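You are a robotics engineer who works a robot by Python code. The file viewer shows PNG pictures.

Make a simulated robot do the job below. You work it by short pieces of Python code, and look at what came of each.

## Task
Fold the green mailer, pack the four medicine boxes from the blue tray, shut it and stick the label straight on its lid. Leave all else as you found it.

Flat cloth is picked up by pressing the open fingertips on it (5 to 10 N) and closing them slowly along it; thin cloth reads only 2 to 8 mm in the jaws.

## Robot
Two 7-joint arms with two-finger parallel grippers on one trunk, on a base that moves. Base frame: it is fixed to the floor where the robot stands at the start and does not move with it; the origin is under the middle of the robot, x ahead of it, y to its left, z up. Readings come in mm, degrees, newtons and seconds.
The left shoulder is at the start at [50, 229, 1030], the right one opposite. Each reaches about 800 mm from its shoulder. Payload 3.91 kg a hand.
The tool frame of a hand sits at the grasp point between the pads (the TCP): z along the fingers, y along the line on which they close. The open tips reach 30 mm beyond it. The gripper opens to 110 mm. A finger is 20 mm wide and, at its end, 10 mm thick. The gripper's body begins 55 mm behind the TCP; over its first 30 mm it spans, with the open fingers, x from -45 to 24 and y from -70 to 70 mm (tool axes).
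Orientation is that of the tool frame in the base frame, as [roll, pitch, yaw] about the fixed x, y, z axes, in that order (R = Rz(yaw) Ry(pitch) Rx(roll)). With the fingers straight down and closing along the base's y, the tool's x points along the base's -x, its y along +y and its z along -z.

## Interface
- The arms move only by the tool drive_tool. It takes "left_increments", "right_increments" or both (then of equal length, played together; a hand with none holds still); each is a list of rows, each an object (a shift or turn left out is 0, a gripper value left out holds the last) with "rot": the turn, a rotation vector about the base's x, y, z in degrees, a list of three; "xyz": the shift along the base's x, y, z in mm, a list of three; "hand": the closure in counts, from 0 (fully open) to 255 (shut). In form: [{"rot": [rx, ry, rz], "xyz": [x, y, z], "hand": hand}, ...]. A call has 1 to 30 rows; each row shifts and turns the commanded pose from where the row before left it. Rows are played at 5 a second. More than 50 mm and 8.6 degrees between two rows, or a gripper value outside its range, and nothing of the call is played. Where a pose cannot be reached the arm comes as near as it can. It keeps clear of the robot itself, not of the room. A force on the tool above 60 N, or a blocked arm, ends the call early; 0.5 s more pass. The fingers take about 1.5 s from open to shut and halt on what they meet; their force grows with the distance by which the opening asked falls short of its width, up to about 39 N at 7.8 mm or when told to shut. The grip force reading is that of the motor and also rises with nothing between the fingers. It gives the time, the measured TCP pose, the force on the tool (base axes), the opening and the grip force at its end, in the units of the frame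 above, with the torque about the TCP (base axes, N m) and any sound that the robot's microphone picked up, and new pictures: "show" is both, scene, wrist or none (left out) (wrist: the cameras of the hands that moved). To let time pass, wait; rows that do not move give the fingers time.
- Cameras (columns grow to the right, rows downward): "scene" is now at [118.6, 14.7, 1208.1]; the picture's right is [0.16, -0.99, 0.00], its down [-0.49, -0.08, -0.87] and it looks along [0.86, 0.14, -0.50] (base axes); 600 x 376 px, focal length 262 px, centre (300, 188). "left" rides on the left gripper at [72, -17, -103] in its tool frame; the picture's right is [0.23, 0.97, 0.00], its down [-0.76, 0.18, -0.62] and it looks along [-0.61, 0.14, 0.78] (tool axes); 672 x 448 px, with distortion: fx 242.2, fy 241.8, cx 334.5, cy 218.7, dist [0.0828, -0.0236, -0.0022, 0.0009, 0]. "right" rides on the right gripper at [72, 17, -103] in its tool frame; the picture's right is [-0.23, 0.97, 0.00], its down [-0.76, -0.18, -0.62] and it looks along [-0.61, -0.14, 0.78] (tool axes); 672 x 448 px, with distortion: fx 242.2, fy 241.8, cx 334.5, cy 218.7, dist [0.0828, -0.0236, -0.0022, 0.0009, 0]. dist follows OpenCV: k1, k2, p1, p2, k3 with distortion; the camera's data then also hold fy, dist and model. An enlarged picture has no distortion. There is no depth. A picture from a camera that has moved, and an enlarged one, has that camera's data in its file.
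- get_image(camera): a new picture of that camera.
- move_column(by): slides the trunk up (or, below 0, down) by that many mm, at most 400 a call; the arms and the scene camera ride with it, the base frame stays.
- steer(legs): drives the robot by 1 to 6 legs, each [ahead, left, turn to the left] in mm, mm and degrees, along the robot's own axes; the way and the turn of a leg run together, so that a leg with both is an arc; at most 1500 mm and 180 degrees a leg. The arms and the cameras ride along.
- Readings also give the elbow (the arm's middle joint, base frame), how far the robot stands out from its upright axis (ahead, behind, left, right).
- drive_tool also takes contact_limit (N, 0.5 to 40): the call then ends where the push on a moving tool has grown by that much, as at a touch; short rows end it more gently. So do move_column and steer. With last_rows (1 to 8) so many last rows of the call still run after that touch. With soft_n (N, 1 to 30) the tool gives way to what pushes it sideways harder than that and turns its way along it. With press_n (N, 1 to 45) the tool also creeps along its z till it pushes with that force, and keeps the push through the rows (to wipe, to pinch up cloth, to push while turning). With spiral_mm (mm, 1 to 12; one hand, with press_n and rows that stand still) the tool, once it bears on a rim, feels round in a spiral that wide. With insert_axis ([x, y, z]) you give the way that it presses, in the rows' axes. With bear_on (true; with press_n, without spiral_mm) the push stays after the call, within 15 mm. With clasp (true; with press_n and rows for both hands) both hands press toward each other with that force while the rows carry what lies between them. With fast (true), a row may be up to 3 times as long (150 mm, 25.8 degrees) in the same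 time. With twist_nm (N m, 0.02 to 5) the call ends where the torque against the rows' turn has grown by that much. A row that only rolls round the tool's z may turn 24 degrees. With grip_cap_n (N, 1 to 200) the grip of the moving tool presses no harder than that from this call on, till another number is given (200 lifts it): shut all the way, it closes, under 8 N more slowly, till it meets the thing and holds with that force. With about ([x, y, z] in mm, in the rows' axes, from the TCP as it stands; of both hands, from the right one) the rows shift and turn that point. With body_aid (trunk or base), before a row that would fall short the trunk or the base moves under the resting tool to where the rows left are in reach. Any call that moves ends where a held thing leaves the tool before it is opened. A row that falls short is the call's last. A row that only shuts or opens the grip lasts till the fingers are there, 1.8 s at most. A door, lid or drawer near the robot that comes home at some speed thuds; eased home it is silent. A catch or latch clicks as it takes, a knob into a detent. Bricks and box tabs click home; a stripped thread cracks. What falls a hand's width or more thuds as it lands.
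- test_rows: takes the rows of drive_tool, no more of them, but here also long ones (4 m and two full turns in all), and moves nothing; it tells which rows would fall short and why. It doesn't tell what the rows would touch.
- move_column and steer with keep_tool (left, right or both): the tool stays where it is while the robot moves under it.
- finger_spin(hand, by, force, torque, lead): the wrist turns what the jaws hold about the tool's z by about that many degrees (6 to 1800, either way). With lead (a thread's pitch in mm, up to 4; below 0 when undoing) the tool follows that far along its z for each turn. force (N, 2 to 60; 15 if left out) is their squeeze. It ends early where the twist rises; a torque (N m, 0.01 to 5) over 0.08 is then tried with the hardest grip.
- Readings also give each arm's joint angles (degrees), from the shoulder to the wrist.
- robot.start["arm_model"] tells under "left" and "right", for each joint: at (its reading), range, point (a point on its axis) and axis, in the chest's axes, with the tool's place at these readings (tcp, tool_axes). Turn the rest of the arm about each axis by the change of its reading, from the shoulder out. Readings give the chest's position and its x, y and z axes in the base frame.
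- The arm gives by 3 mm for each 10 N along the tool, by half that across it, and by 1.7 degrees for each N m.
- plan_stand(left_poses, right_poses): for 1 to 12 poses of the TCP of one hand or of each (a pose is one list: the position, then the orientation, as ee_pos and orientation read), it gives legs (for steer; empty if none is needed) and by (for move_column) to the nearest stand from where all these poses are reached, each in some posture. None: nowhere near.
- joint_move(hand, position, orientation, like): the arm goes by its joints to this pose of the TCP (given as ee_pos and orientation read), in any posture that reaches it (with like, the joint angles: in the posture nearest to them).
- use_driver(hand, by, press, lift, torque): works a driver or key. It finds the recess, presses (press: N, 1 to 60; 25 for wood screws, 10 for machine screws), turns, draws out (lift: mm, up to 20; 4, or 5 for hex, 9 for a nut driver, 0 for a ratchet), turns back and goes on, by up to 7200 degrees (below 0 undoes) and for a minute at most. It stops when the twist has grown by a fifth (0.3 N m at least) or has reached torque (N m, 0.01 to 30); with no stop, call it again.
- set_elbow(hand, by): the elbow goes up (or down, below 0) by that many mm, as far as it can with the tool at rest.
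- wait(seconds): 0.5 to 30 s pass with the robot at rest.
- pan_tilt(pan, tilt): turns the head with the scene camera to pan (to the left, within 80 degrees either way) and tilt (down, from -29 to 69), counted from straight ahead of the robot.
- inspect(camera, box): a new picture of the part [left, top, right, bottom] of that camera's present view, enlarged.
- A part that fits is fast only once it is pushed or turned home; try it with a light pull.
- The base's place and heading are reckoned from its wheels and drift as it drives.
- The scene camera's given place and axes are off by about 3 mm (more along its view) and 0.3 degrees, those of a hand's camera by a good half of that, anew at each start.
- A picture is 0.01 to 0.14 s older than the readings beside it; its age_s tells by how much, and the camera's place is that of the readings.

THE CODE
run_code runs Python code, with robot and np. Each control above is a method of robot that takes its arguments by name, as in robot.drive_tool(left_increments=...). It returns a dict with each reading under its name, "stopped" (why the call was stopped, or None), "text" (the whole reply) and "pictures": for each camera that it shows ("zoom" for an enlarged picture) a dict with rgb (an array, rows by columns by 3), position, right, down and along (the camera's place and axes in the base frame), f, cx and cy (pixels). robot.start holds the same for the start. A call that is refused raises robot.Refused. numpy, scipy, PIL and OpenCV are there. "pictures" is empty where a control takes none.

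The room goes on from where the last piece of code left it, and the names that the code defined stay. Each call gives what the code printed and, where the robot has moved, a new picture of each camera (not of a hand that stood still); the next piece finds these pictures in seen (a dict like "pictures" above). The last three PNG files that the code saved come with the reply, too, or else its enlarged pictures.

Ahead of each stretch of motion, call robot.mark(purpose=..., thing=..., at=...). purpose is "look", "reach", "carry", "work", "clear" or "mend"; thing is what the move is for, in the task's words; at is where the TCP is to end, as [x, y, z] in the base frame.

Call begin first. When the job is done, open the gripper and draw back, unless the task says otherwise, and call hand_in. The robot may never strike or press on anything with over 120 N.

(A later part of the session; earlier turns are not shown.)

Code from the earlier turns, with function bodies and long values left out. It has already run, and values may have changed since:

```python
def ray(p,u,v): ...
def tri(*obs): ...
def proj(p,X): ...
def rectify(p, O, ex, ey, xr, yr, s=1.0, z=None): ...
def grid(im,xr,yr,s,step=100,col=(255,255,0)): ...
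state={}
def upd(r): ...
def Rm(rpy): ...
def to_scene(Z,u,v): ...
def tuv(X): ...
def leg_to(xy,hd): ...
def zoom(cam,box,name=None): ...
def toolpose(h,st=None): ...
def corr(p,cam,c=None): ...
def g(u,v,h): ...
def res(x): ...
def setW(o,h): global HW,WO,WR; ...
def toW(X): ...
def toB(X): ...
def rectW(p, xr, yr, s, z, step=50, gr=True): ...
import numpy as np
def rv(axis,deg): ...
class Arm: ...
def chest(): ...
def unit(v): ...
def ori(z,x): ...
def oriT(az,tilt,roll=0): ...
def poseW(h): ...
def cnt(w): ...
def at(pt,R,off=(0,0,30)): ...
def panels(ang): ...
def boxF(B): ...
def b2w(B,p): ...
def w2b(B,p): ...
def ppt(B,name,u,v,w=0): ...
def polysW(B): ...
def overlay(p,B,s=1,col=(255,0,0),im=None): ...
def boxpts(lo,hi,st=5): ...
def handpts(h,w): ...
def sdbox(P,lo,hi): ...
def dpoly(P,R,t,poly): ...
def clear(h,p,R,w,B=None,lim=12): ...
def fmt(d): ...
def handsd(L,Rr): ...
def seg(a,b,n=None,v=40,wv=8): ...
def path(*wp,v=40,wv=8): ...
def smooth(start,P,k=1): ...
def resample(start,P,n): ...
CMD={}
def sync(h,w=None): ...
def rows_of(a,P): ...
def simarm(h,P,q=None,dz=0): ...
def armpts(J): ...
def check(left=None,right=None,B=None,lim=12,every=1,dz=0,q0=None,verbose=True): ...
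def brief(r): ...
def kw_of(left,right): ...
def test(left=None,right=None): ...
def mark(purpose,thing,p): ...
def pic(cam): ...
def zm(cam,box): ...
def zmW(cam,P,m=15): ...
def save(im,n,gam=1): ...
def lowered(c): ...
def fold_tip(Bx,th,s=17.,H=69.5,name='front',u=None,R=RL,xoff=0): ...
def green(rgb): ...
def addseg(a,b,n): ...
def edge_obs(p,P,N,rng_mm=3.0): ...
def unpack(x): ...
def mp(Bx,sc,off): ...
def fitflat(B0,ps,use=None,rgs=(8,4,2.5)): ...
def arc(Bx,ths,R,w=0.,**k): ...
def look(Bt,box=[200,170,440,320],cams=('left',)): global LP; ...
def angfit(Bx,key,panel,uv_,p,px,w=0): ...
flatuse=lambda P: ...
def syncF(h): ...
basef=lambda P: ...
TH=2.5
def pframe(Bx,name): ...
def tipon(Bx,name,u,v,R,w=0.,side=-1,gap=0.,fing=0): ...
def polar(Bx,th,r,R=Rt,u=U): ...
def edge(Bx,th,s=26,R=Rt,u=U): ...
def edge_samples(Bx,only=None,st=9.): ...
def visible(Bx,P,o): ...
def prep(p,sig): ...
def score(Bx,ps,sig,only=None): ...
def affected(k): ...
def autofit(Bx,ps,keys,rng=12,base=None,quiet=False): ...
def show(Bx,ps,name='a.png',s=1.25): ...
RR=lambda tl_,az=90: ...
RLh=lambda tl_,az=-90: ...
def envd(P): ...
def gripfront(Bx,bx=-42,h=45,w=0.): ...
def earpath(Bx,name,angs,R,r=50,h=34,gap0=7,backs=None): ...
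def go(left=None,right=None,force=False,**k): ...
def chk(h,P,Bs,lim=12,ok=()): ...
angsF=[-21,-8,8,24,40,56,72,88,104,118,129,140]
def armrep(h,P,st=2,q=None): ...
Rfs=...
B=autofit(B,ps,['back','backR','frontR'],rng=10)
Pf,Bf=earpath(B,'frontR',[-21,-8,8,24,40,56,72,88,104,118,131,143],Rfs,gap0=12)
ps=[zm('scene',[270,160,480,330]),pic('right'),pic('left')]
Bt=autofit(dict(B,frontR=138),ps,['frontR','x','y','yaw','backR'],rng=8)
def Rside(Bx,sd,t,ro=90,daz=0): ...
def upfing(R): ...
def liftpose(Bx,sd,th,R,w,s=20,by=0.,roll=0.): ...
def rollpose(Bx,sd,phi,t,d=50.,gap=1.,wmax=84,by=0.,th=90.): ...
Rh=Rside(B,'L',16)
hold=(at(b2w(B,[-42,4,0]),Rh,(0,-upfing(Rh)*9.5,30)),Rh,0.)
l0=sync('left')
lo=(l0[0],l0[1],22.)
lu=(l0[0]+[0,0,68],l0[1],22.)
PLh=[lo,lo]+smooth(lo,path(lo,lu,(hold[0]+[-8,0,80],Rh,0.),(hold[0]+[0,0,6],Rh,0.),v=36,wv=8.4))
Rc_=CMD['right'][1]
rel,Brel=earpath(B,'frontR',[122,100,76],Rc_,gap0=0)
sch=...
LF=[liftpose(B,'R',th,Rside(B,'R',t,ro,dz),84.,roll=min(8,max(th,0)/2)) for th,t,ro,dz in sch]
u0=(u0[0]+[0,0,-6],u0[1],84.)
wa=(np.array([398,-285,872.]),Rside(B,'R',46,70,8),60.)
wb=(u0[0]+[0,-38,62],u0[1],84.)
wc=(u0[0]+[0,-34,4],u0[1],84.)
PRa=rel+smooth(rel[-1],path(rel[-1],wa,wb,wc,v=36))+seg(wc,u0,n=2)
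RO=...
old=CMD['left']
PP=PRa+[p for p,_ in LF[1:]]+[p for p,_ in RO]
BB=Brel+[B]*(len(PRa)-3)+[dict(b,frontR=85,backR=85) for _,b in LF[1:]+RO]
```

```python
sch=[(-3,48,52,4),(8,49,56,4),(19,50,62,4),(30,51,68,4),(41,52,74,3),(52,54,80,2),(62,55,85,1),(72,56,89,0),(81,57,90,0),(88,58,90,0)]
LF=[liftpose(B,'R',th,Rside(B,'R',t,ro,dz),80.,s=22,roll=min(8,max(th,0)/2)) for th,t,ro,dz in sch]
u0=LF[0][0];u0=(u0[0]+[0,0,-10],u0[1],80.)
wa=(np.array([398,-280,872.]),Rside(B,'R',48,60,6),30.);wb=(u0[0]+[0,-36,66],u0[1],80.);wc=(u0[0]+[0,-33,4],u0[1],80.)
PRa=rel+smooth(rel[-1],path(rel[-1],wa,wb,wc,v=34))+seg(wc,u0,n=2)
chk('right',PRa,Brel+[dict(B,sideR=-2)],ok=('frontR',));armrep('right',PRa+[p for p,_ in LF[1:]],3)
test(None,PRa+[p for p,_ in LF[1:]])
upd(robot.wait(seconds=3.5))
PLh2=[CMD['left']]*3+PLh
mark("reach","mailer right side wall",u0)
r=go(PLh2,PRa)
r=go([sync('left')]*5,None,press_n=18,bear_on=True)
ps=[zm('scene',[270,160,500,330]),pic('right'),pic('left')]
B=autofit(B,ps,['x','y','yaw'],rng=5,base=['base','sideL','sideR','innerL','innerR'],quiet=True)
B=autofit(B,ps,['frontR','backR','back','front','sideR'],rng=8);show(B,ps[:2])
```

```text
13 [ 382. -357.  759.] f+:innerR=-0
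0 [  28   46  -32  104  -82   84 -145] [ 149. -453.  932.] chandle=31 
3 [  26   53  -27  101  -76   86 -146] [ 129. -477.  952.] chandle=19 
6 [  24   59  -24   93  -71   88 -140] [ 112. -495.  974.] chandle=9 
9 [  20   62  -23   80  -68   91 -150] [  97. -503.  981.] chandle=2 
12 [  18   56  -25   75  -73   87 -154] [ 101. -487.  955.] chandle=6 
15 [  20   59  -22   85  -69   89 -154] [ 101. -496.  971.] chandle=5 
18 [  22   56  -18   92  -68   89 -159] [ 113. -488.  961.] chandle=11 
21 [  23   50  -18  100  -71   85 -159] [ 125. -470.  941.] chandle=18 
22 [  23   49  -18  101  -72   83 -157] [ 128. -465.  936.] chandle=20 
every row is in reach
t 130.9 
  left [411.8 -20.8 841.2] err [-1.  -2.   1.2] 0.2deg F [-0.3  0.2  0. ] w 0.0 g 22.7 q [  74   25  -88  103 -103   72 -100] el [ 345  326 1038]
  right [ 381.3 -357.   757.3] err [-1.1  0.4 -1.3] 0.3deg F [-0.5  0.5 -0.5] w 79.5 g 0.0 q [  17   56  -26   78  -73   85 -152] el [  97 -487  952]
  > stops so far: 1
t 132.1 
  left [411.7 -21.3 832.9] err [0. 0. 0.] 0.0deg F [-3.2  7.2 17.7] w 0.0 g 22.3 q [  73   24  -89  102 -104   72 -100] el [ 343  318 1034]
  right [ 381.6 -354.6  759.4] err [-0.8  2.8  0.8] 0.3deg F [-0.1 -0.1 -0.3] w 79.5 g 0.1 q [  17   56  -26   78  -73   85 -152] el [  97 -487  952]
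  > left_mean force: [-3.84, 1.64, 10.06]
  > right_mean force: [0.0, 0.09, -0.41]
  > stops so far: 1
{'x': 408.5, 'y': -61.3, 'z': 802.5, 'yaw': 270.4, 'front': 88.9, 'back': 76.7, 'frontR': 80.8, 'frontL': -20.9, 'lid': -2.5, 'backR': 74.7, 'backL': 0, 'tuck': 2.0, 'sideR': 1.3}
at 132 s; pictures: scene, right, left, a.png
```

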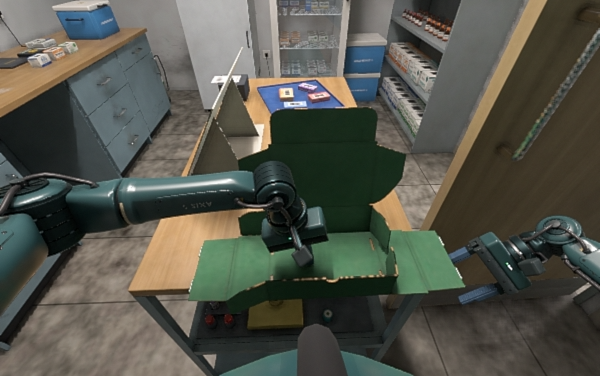

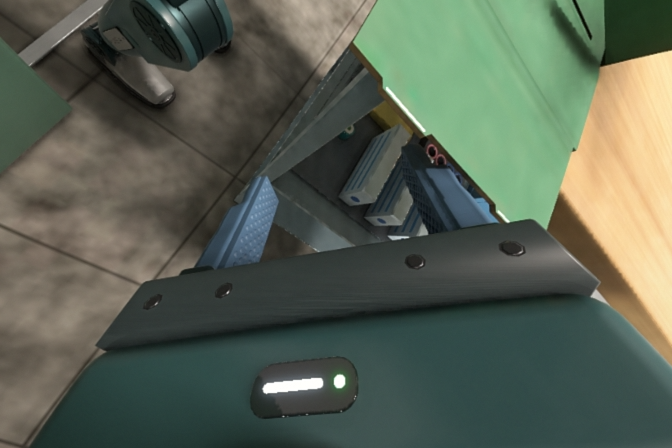

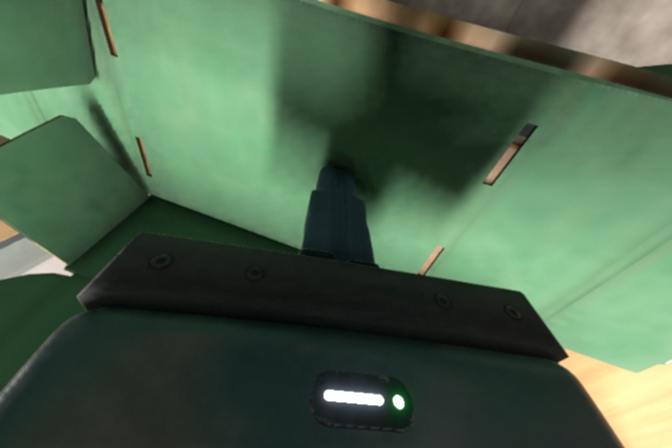

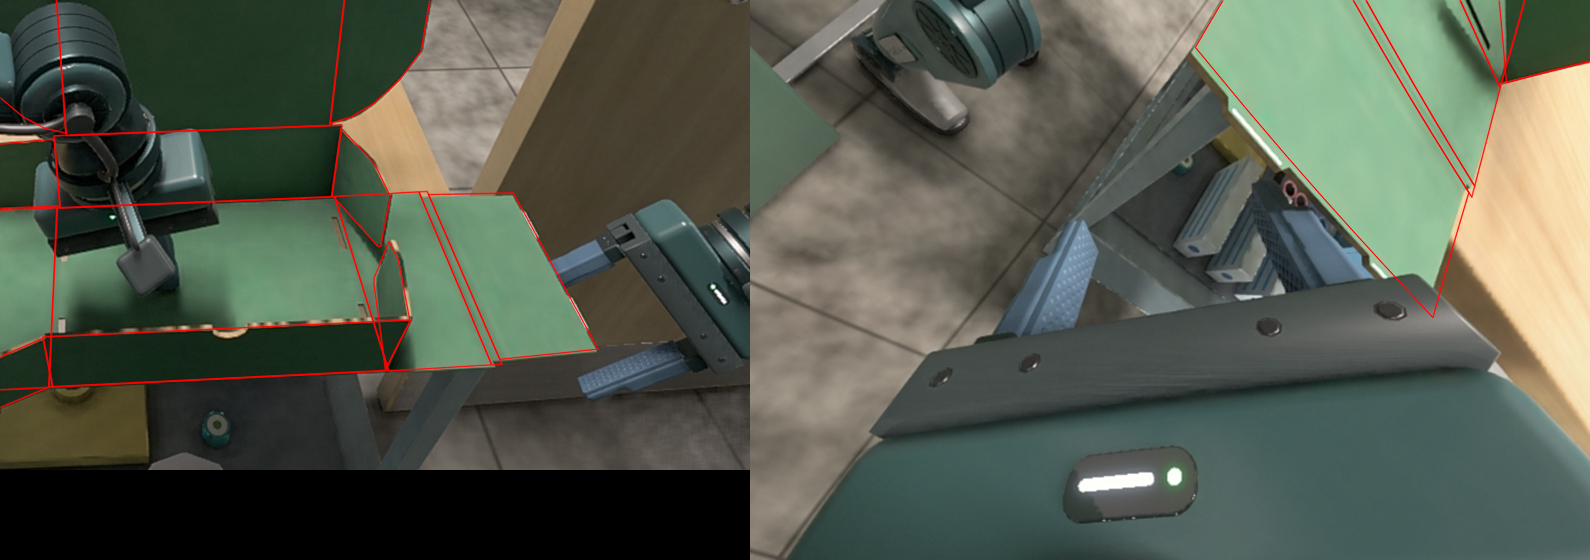

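```python
B['sideR']=0.
sync('right')
sch=[(3,48,54,5),(10,49,58,5),(20,50,63,5),(31,51,69,5),(42,52,75,4),(53,54,81,3),(63,55,86,2),(73,56,89,1),(82,57,90,0),(89,58,90,0)]
LF=[liftpose(B,'R',th,Rside(B,'R',t,ro,dz),80.,s=22,roll=min(8,max(th,0)/2)) for th,t,ro,dz in sch]
PR=[p for p,_ in LF]
mark("work","raise the right side wall",PR[-1])
r=go(None,PR)
ps=[zm('scene',[270,150,480,320]),pic('right'),pic('left')]
Bt=autofit(dict(B,sideR=86,rollR=10,frontR=88,backR=86),ps,['sideR','rollR','frontR','backR','back','front'],rng=8);show(Bt,[ps[0],ps[1]])
```

```text
t 134.6 
  left [412.1 -22.5 833.2] err [ 0.4 -1.2  0.3] 0.2deg F [-2.   6.1 16.6] w 0.0 g 23.6 q [  73   24  -89  102 -104   72 -100] el [ 344  321 1034]
  right [ 409.  -227.8  903.4] err [-0.5 -1.7  1.1] 0.3deg F [-0.7 -1.5 -0.6] w 79.5 g 0.0 q [  24   51  -21  101  -70   82 -158] el [ 128 -472  944]
  > stops so far: 1
{'x': 408.5, 'y': -61.3, 'z': 802.5, 'yaw': 270.4, 'front': 82.0, 'back': 73.5, 'frontR': 90.9, 'frontL': -20.9, 'lid': -2.5, 'backR': 86.5, 'backL': 0, 'tuck': 2.0, 'sideR': 83.3, 'rollR': 19.1}
at 135 s; pictures: scene, right, a.png
```

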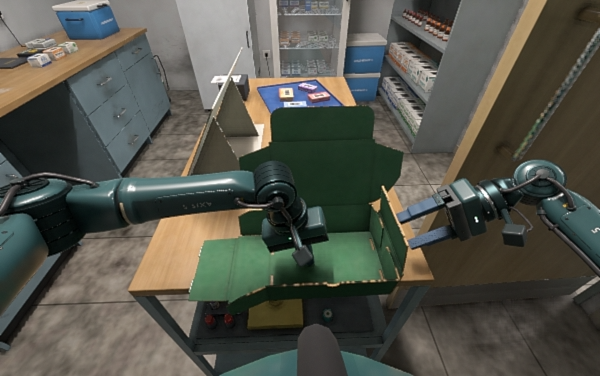

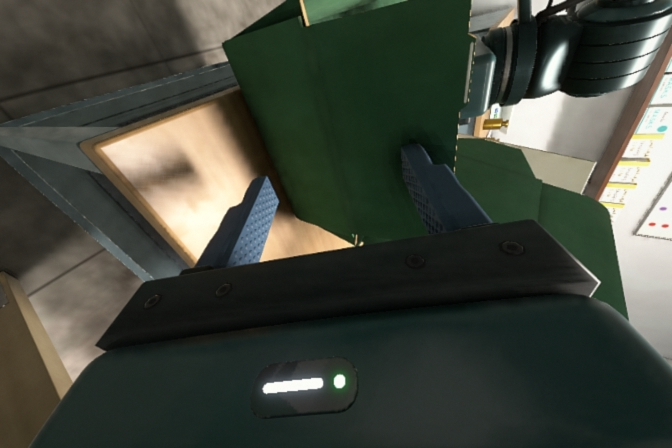

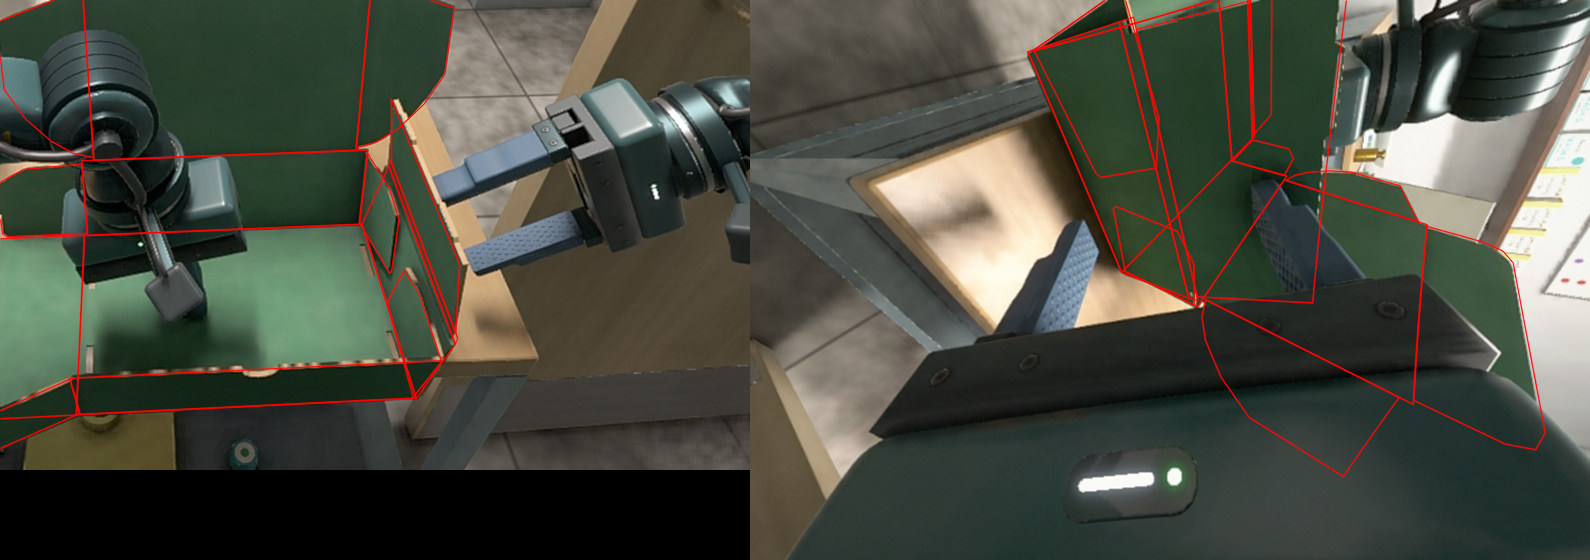

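```python
B=Bt
def rollpath(Bx,sd,sch,d=50.,gap=1.,wmin=None):
    o=[]
    for ph,t in sch:
        (p,R,w),b=rollpose(Bx,sd,ph,t,d=d,gap=gap)
        if ph<=66 and w<80:
            f=upfing(R);p=p-R[:,1]*f*(80-w)/2;w=80.
        o.append(((p,R,w),b))
    return o
RO=rollpath(B,'R',[(16,58),(28,57),(40,56),(52,54),(64,51),(76,47),(88,42)])
PR=[p for p,_ in RO];print([p[0].round().tolist() for p in PR],CMD['right'][0])
mark("work","roll the right inner wall over",PR[-1])
r=go(None,PR)
ps=[zm('scene',[270,150,480,320]),pic('right'),pic('left')]
Bt=autofit(dict(B,sideR=94,rollR=78,frontR=95,backR=95),ps,['sideR','rollR','frontR','backR','back','front','sideR','rollR'],rng=12);show(Bt,[ps[0],ps[2]])
```

```text
[[409.0, -216.0, 902.0], [409.0, -206.0, 899.0], [409.0, -192.0, 902.0], [409.0, -184.0, 896.0], [409.0, -178.0, 890.0], [409.0, -175.0, 883.0], [409.0, -172.0, 878.0]] [ 409.5 -226.   902.3]
t 136.9 
  left [412.  -22.6 833.2] err [ 0.4 -1.3  0.3] 0.2deg F [-1.8  5.1 16.6] w 0.0 g 23.7 q [  73   24  -89  102 -104   72 -100] el [ 344  321 1034]
  right [ 410.9 -175.   884.2] err [ 1.7 -3.1  6.5] 1.3deg F [-0.4 -7.5  9.1] w 76.9 g 0.9 q [  33   47  -33  108  -87   81 -144] el [ 162 -457  945]
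  > stops so far: 1
{'x': 408.5, 'y': -61.3, 'z': 802.5, 'yaw': 270.4, 'front': 81.6, 'back': 74.3, 'frontR': 96.2, 'frontL': -20.9, 'lid': -2.5, 'backR': 87.8, 'backL': 0, 'tuck': 2.0, 'sideR': 87.2, 'rollR': 84.0}
at 137 s; pictures: scene, right, a.png
```

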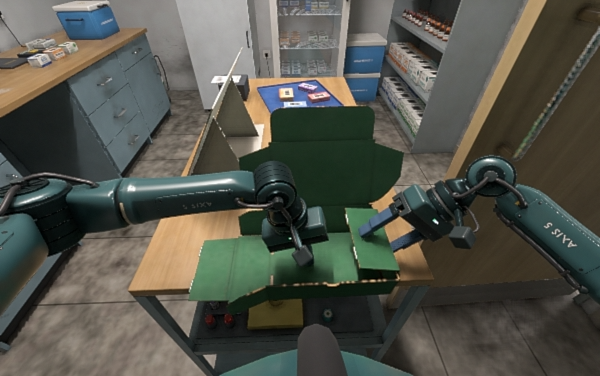

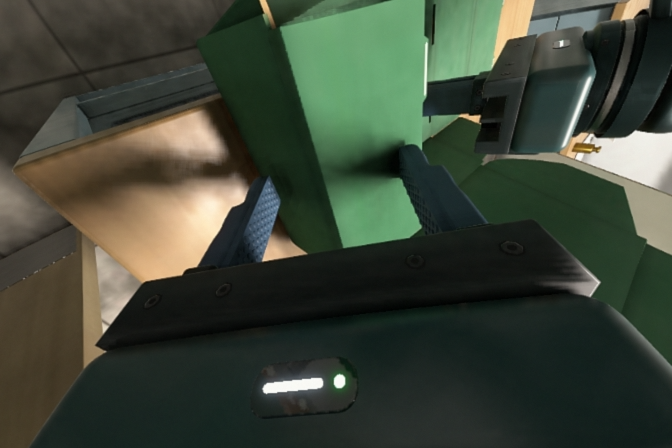

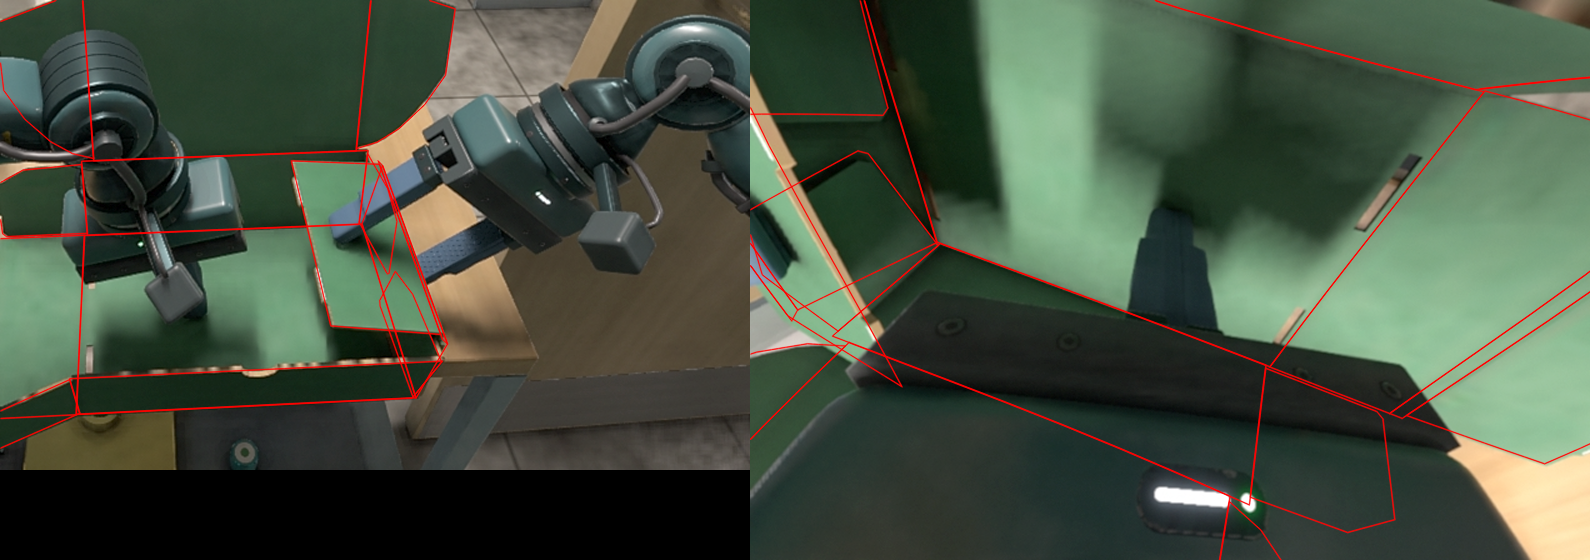

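```python
z1=zm('right',[200,0,440,260]);z2=zm('scene',[340,200,430,295])
p,R=poseW('right');w=state['right_opening']
for f in (1,-1): print(f,w2b(B,p+R@[0,f*w/2,30]))
print(np.array(state['right_ft_torque'])@WR*1000)
```

```text
1 [65.1  1.7 86.1]
-1 [121.2   2.2  33.5]
[484.   43.8  70. ]
at 137 s; pictures: 237_zoom.png, 238_zoom.png
```

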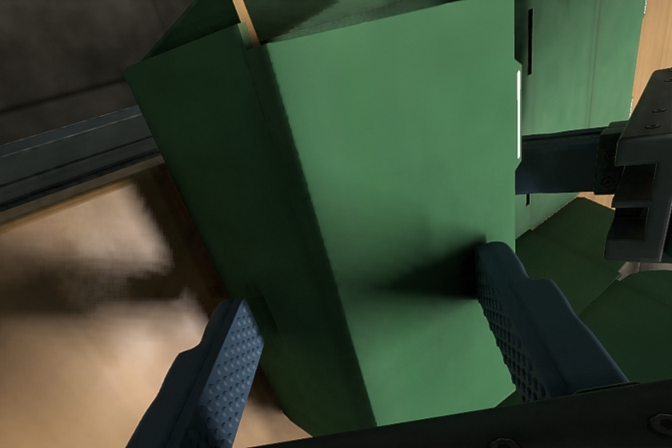

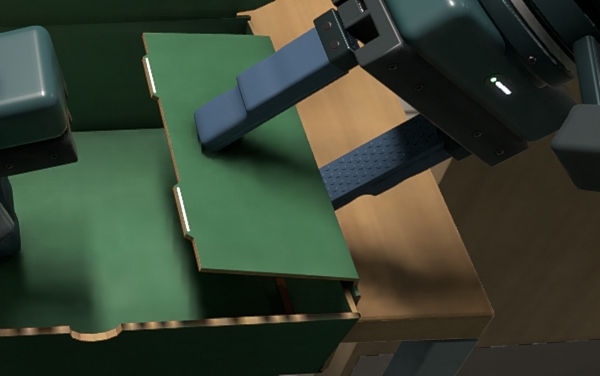

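```python
def onplane_b(p,u,v,Bx,axis,val):
    o,d=ray(p,u,v);o=w2b(Bx,toW(o));d=(d@WR)@boxF(Bx)[0];return o+d*(val-o[axis])/d[axis]
z3=zm('right',[240,0,352,75])
for nm,uv,by in [('outer foot',(128,67),-75),('outer top',(243,22),-75),('spine0',(248,48),-71.5),('spine1',(272,45),-71.5),('inner',(470,0),-69)]:
    print(nm,onplane_b(z1,*uv,B,1,by))
for nm,uv,by in [('inner tip',(199,270),-68.5),('inner root',(358,279),-71.5)]:
    print(nm,onplane_b(z2,*uv,B,1,by))
z4=zm('left',[0,20,210,300]);z5=zm('scene',[365,255,415,295])
```

```text
outer foot [118.  -75.    7.2]
outer top [118.6 -75.   76.7]
spine0 [ 92.2 -71.5  32. ]
spine1 [ -724.3   -71.5 -1183.8]
inner [ 92.5 -69.  107.5]
inner tip [ 46.3 -68.5  85.9]
inner root [115.6 -71.5  77.9]
at 137 s; pictures: 239_zoom.png, 240_zoom.png, 241_zoom.png
```

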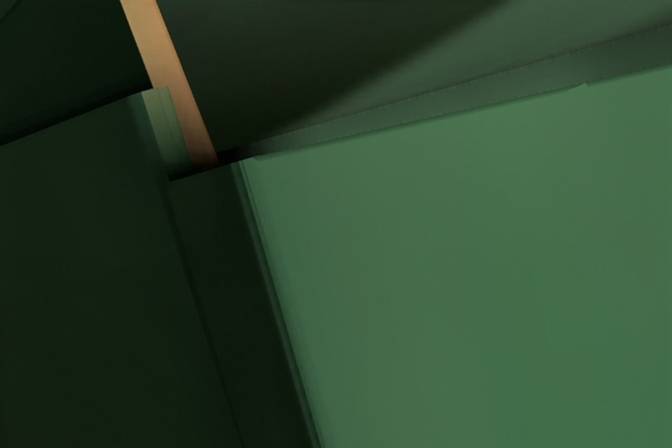

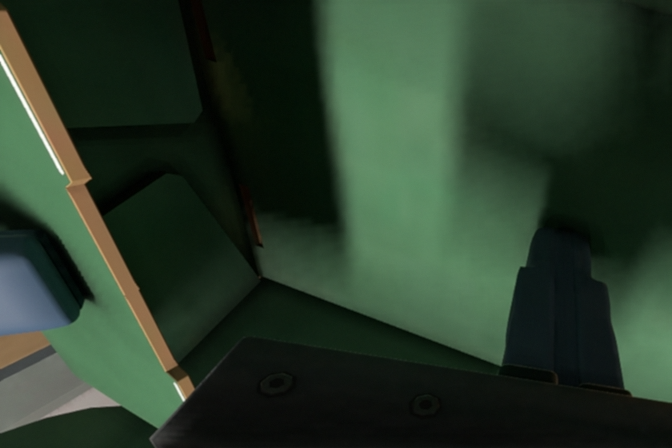

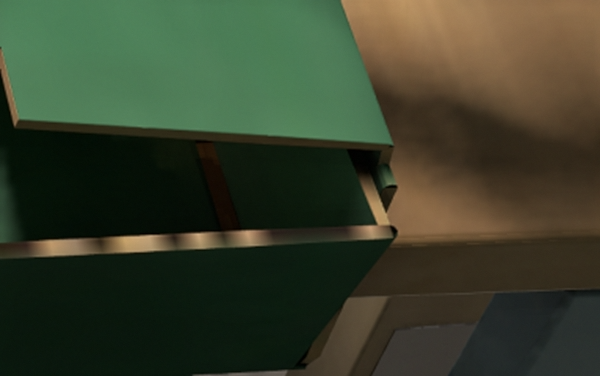

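```python
def tips(h):
    p,R=poseW(h);w=state[h+'_opening'];return [w2b(B,p+R@[0,f*w/2,30]).round(1) for f in (1,-1)]
def rollpose2(Bx,sd,x,z,t,w,by=0.):
    """inner finger's pad-side tip edge at x inward of the side wall's mid-plane, height z"""
    q=1 if sd=='R' else -1;R=Rside(Bx,sd,t);f=1 if (R[:,1]@boxF(Bx)[0][:,0])*(-q)+R[2,1]>0 else -1
    return (at(b2w(Bx,[q*(116.7-x),by,z]),R,(0,f*w/2,30)),R,w)
PR=[rollpose2(B,'R',51,76,39,76),rollpose2(B,'R',50.5,69,35,71),rollpose2(B,'R',49,62,31,66)];PR+=[PR[-1]]*3
r=go(None,PR);print(tips('right'),np.array(state['right_ft_torque'])@WR*1000)
z5=zm('scene',[345,235,415,295]);z4=zm('left',[0,20,210,300]);z3=zm('right',[220,0,420,134])
```

```text
t 138.4 
  left [412.  -22.5 833.2] err [ 0.3 -1.2  0.3] 0.4deg F [-2.3  5.6 18.4] w 0.0 g 23.1 q [  73   24  -89  101 -104   72 -100] el [ 344  321 1034]
  right [ 409.6 -172.6  884.8] err [ 0.4  0.1 11.6] 2.3deg F [ 0.5  1.4 21.1] w 67.9 g 5.6 q [  39   46  -38  110  -95   86 -136] el [ 185 -452  954]
  > left_mean force: [-4.86, 2.59, 17.32]
  > right_mean force: [-0.13, 0.81, 22.64]
  > stops so far: 1
[array([66.5,  0.5, 75.8]), array([123.3,   0.9,  38.6])] [997.9 114.2 -50. ]
at 138 s; pictures: scene, right, 244_zoom.png, 245_zoom.png, 246_zoom.png
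```

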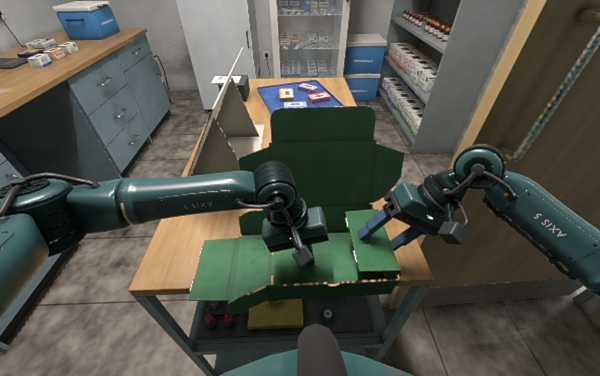

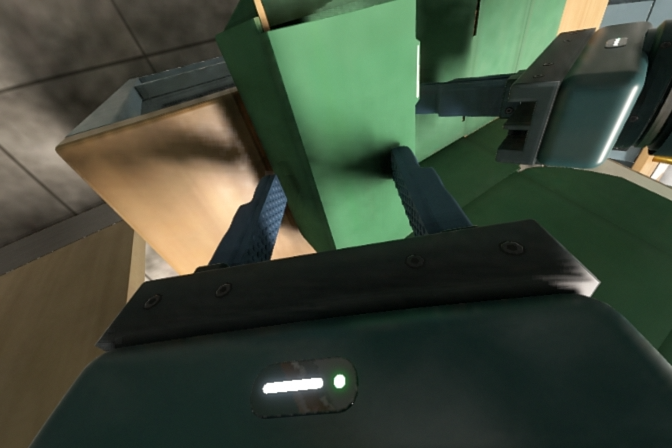

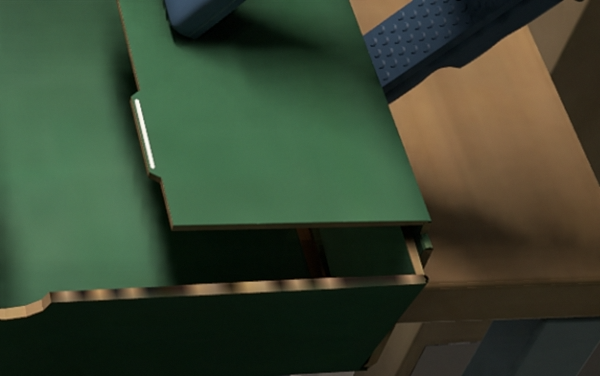

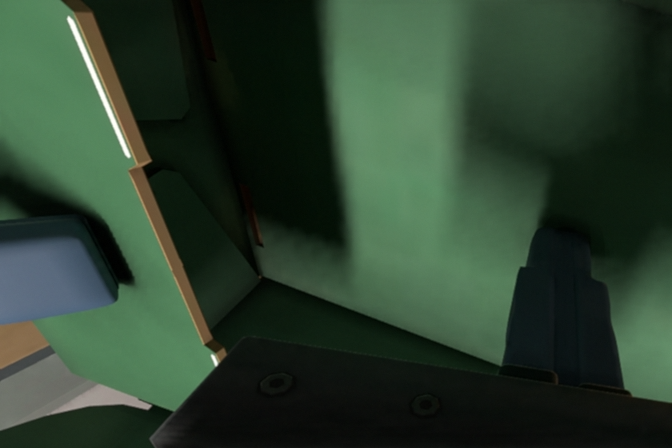

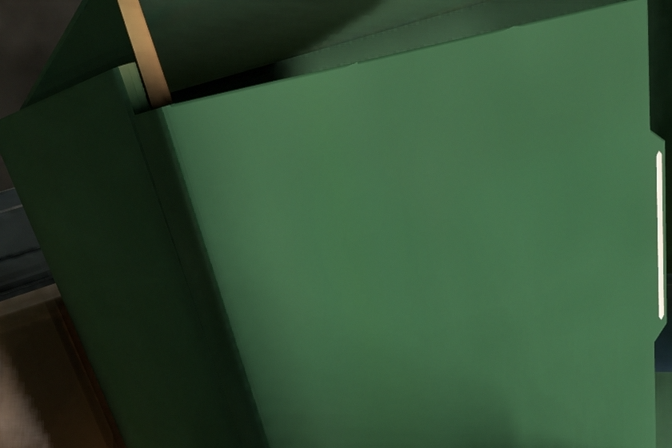

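```python
PR=[rollpose2(B,'R',50.5,70,35,71),rollpose2(B,'R',50,78,39,76),rollpose2(B,'R',49,83,41,78)]
mark("mend","mailer right inner wall",PR[-1])
r=go(None,PR+[PR[-1]]*2);print(tips('right'))
B.update(sideR=89,rollR=84,front=82,back=74.3,frontR=92,backR=88)
Rg=oriT(B['yaw']-360,62)
ge=(at(b2w(B,[-136,76.5,30]),Rg),Rg,62.)
l0=syncF('left');l0=(l0[0]+[0,0,-3],l0[1],0.);CMD['left']=l0
bxW=boxF(B)[0][:,0]
u1=(l0[0]+[0,3,30],l0[1],0.);Rm_=seg(l0,ge,n=2)[0][1]
u2=(at(b2w(B,[-120,5,62]),Rm_),Rm_,30.);u3=(at(b2w(B,[-205,30,48]),Rg),Rg,62.);u4=(at(b2w(B,[-205,76.5,34]),Rg),Rg,62.)
PL=smooth(l0,path(l0,u1,u2,u3,u4,v=34,wv=8.3))+seg(u4,ge,n=3)
chk('left',PL,B,ok=('base',));armrep('left',PL,4);test(PL)
print(fmt(clear('left',ge[0],Rg,2.5,dict(B,back=90),25)))
```

```text
t 140.6 
  left [412.1 -22.7 833.2] err [ 0.4 -1.4  0.3] 0.2deg F [-3.5  4.9 15.6] w 0.0 g 23.6 q [  73   24  -89  102 -104   72 -100] el [ 344  321 1034]
  right [ 409.1 -179.8  882.4] err [-0.2 -1.7 -0.2] 0.3deg F [-0.8  0.1  1.7] w 78.4 g 0.9 q [  34   48  -34  108  -88   82 -143] el [ 161 -459  952]
  > left_mean force: [-5.32, 1.28, 16.53]
  > right_mean force: [0.01, -0.62, 1.1]
  > stops so far: 1
[array([69.2, -0.3, 82.9]), array([128.5,   0. ,  31.6])]
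0 [  74   25  -87  103 -102   73  -99] [ 342.  328. 1042.]  
4 [ 69  41 -78 105 -85  69 -91] [ 300.  404. 1034.]  
8 [ 59  55 -71 104 -66  61 -86] [ 241.  461. 1026.]  
12 [ 48  63 -67  98 -47  54 -84] [ 195.  489. 1021.]  
16 [ 52  52 -68  88 -50  53 -81] [235. 452. 998.]  
17 [ 52  49 -70  89 -52  50 -79] [244. 443. 994.]  
every row is in reach
f+:backL=-1 f-:backL=1 f+:back=17 f-:back=17 f+:sideL=21 f-:sideL=21 cam:dustL=23 f+:table=24 f-:table=24
at 141 s; pictures: scene, right
```

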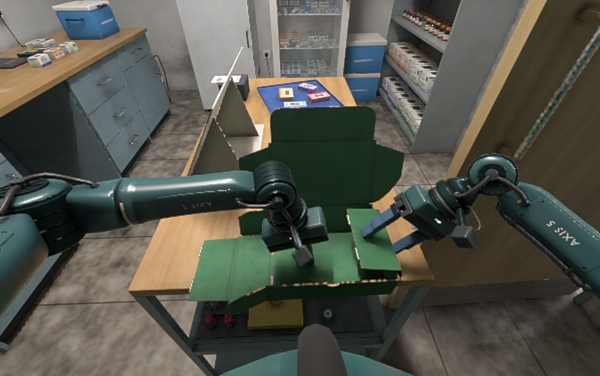

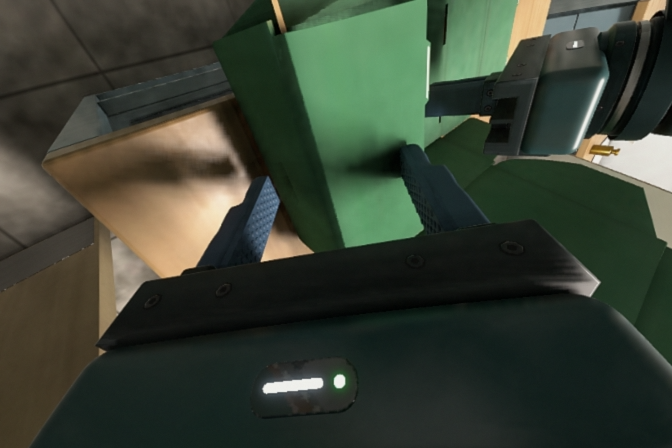

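```python
mark("reach","mailer back left ear",ge)
r=go(PL,None)
ps=[zm('scene',[200,150,440,310]),pic('left'),pic('right')]
B=autofit(B,ps,['x','y','yaw'],rng=5,base=['base','sideL','innerL'],quiet=True)
B=autofit(B,ps,['back','front','sideR','rollR','backL'],rng=6);show(B,ps[:2]);print(tips('left'))
```

```text
t 144.8 
  left [484.4 102.6 845.4] err [ 0.4  1.  -1.2] 0.3deg F [-0.1  1.3 -0.7] w 62.3 g 0.2 q [ 52  50 -70  89 -51  50 -79] el [245 443 992]
  right [ 410.4 -180.4  880.5] err [ 1.2 -2.2 -2.1] 0.2deg F [-0.2 -0.3  1.1] w 78.3 g 0.4 q [  34   48  -34  108  -88   82 -143] el [ 164 -457  947]
  > stops so far: 1
{'x': 408.3, 'y': -63.0, 'z': 802.5, 'yaw': 270.4, 'front': 82.2, 'back': 74.5, 'frontR': 92, 'frontL': -20.9, 'lid': -2.5, 'backR': 88, 'backL': -1.4, 'tuck': 2.0, 'sideR': 91.0, 'rollR': 80.2}
[array([-138.5,   46.1,   29. ]), array([-138.4,  108.4,   28.9])]
at 145 s; pictures: scene, left, a.png
```

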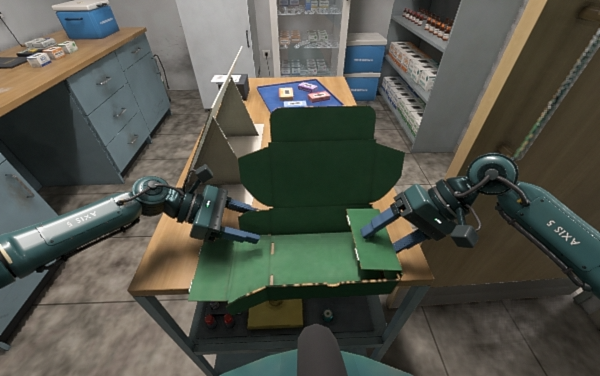

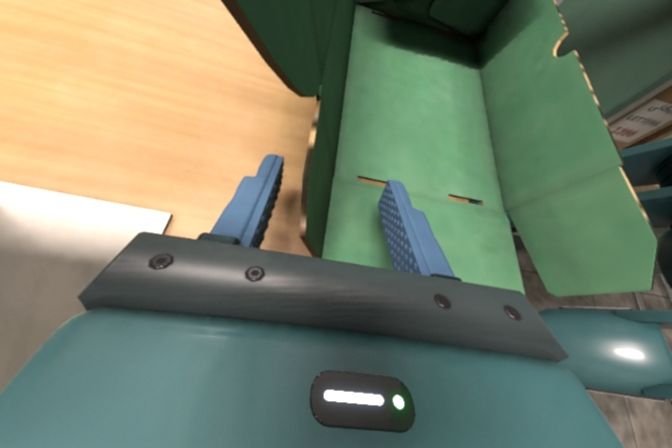

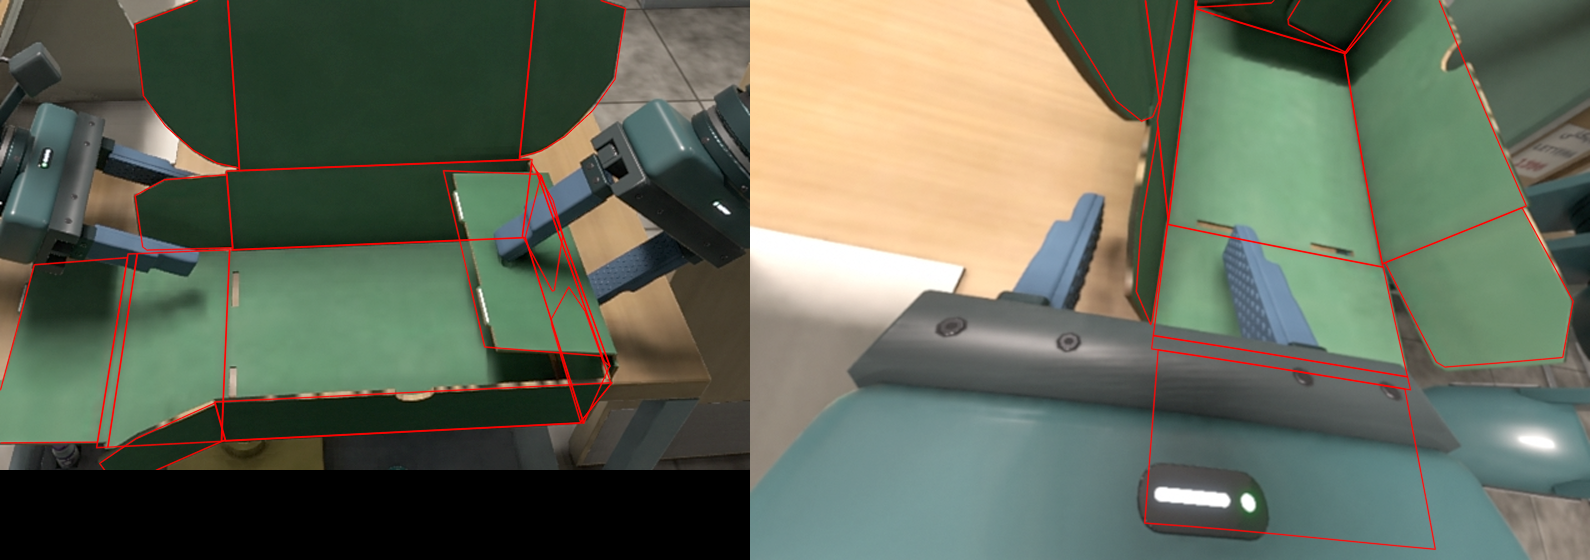

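```python
l0=sync('left');l1=(l0[0]+[-1.2,0,0],l0[1],0.)
mark("work","pull the back wall upright",l1)
r=go([(l1[0],l1[1],40.),(l1[0],l1[1],20.),(l1[0],l1[1],8.),l1,l1,l1,l1],None)
ps=[zm('scene',[200,150,440,310]),pic('left'),pic('right')]
B=autofit(dict(B,back=88),ps,['x','y','yaw'],rng=8,base=['base','sideL','innerL'],quiet=True)
B=autofit(B,ps,['back','lid','front','sideR','rollR','backL'],rng=8);show(B,ps[:2]);print(tips('left'),tips('right'))
```

```text
t 147.6 
  left [480.7 102.5 845.8] err [-2.5 -0.1  0.4] 0.2deg F [ 0.4  0.5 -0.1] w 2.2 g 38.7 q [ 52  50 -70  90 -51  50 -79] el [243 448 992]
  right [ 410.5 -180.3  880.4] err [ 1.2 -2.2 -2.2] 0.2deg F [ 0.8 -0.1  2.2] w 78.4 g 0.3 q [  34   48  -34  108  -88   82 -142] el [ 164 -457  947]
  > left_mean force: [0.02, 0.11, 0.06]
  > right_mean force: [0.19, -0.19, 1.41]
  > stops so far: 1
{'x': 408.3, 'y': -61.1, 'z': 802.5, 'yaw': 270.5, 'front': 82.2, 'back': 92.0, 'frontR': 92, 'frontL': -20.9, 'lid': -1.7, 'backR': 88, 'backL': 0.2, 'tuck': 2.0, 'sideR': 90.5, 'rollR': 79.4}
[array([-136.4,   72.7,   29.4]), array([-136.4,   74.9,   29.4])] [array([69.9,  1.1, 80.9]), array([129.2,   1.2,  29.6])]
at 148 s; pictures: scene, left, a.png
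```

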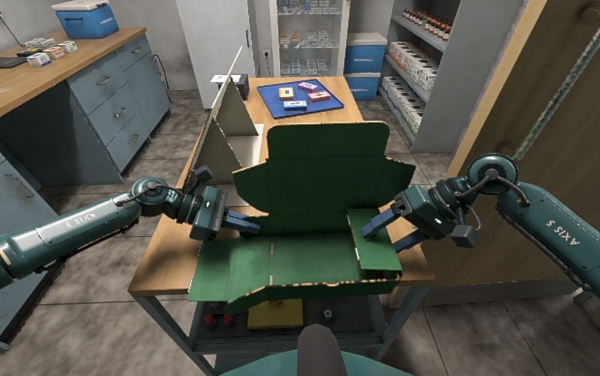

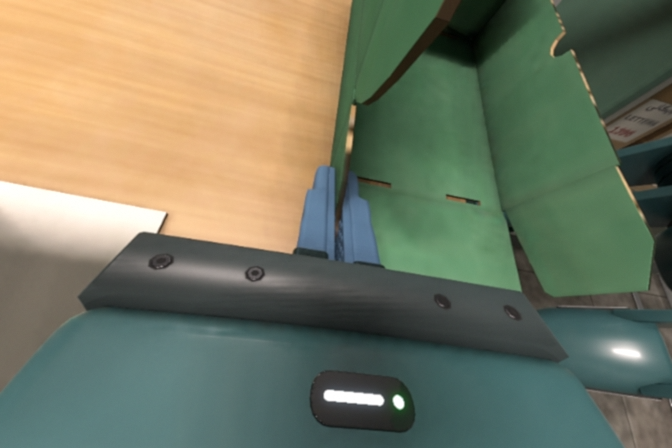

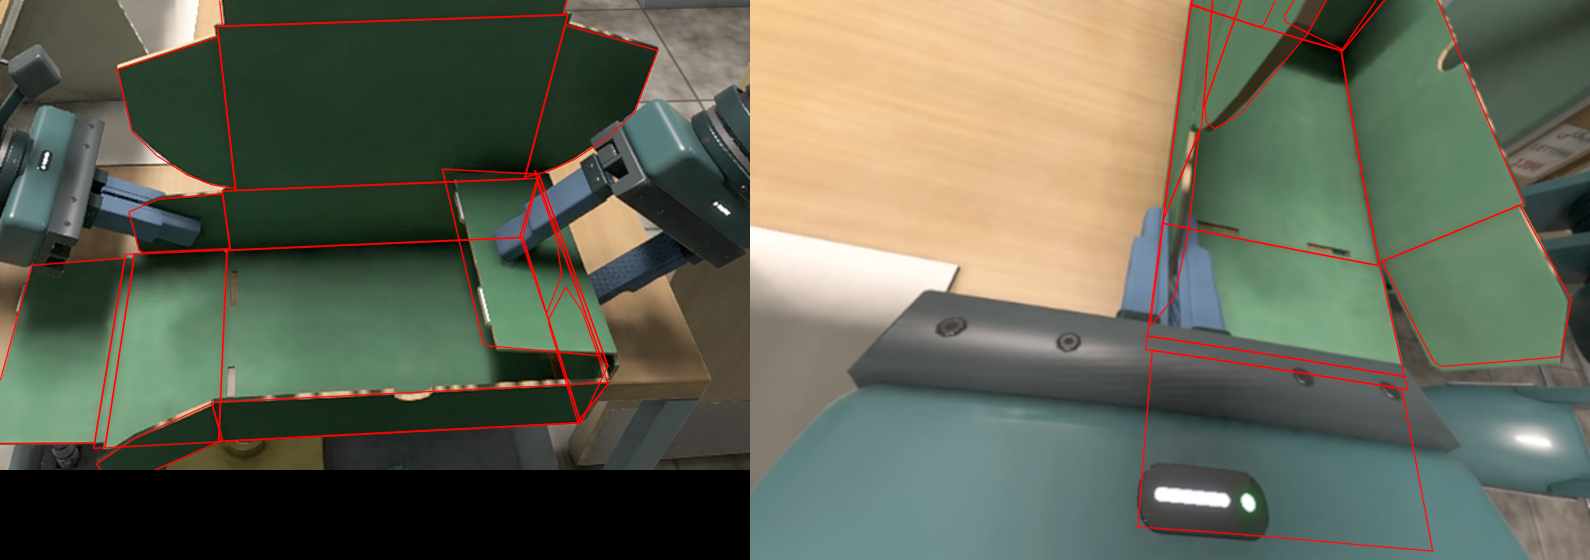

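```python
B['back']=91.
sync('right')
PR=[rollpose2(B,'R',48,74,38,71),rollpose2(B,'R',48,66,34,64),rollpose2(B,'R',47,58,30,59)];PR+=[PR[-1]]*2
mark("work","roll the right inner wall over",PR[-1])
r=go(None,PR,contact_limit=12);print(tips('right'),np.array(state['right_ft_torque'])@WR*1000)
z5=zm('scene',[345,225,425,295]);z3=zm('right',[200,0,440,160])
```

```text
t 148.8 
  left [480.7 102.2 845.8] err [-2.5 -0.4  0.4] 0.2deg F [-0.9 -0.7  0.1] w 2.2 g 38.9 q [ 52  50 -70  89 -51  50 -79] el [245 446 995]
  right [ 409.9 -171.1  873.6] err [0.6 0.2 1.9] 0.2deg F [0.6 0.3 1.1] w 59.0 g 0.9 q [  40   45  -40  110  -97   87 -135] el [ 188 -447  953]
  > left_mean force: [0.14, 0.03, -0.41]
  > right_mean force: [-0.5, 0.37, 1.98]
  > stops so far: 1
[array([69.5,  0.5, 59.8]), array([120.6,   0.5,  30.4])] [42.4 -2.4  0. ]
at 149 s; pictures: scene, right, 266_zoom.png, 267_zoom.png
```

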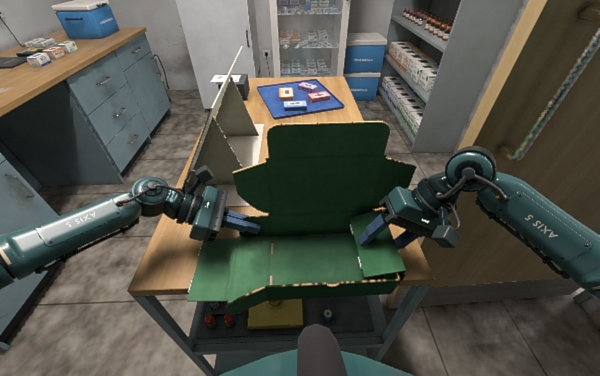

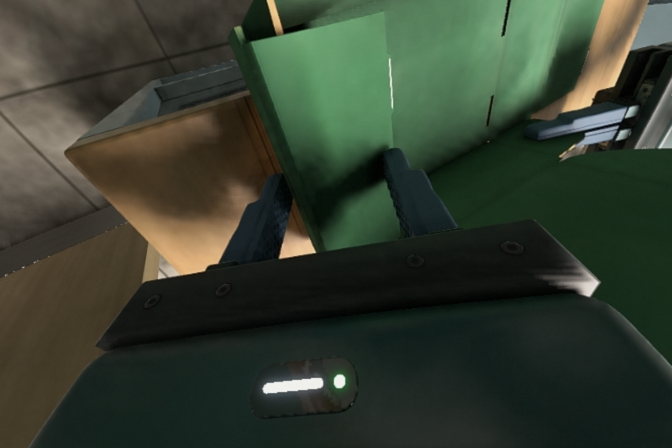

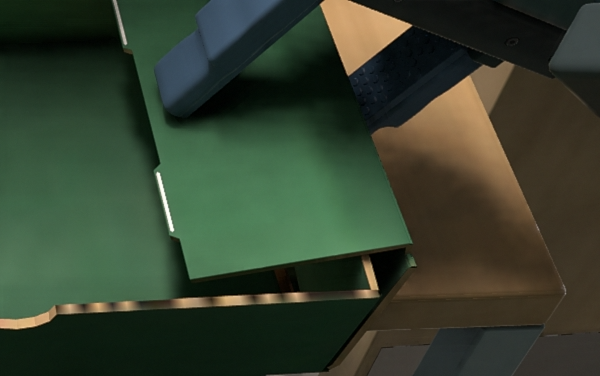

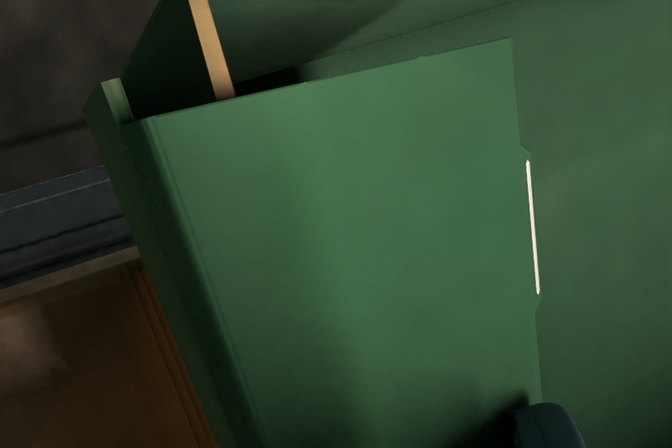

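```python
RO=[rollpose(B,'R',ph,t,d=47,gap=0) for ph,t in [(117,25),(127,20),(137,15),(147,10),(156,6),(163,3)]]
PR=[p for p,_ in RO];print([round(p[2]) for p in PR]);PR+=[PR[-1]]*2
mark("work","roll the right inner wall over",PR[-1])
r=go(None,PR,contact_limit=12,grip_cap_n=20);print(tips('right'),np.array(state['right_ft_torque'])@WR*1000)
z5=zm('scene',[330,215,430,300]);z3=zm('right',[220,0,500,200])
```

```text
[55, 49, 42, 35, 29, 23]
t 150.6 
  left [481.2 101.4 845.8] err [-2.  -1.2  0.4] 0.4deg F [-1.4 -4.7 -0.9] w 2.2 g 38.9 q [ 52  50 -70  89 -51  50 -79] el [243 441 994]
  right [ 409.4 -168.1  859.9] err [0.1 1.  1.1] 0.2deg F [0.9 3.8 1. ] w 24.5 g 6.5 q [  54   38  -59  110 -112  103 -121] el [ 244 -416  978]
  > left_mean force: [2.38, -3.12, 0.35]
  > right_mean force: [-2.76, 3.69, 1.85]
  > stops so far: 1
[array([93.2,  0. , 28.1]), array([117.7,   0.1,  26.8])] [84.7 -4.7 40. ]
at 151 s; pictures: scene, right, 271_zoom.png, 272_zoom.png
```

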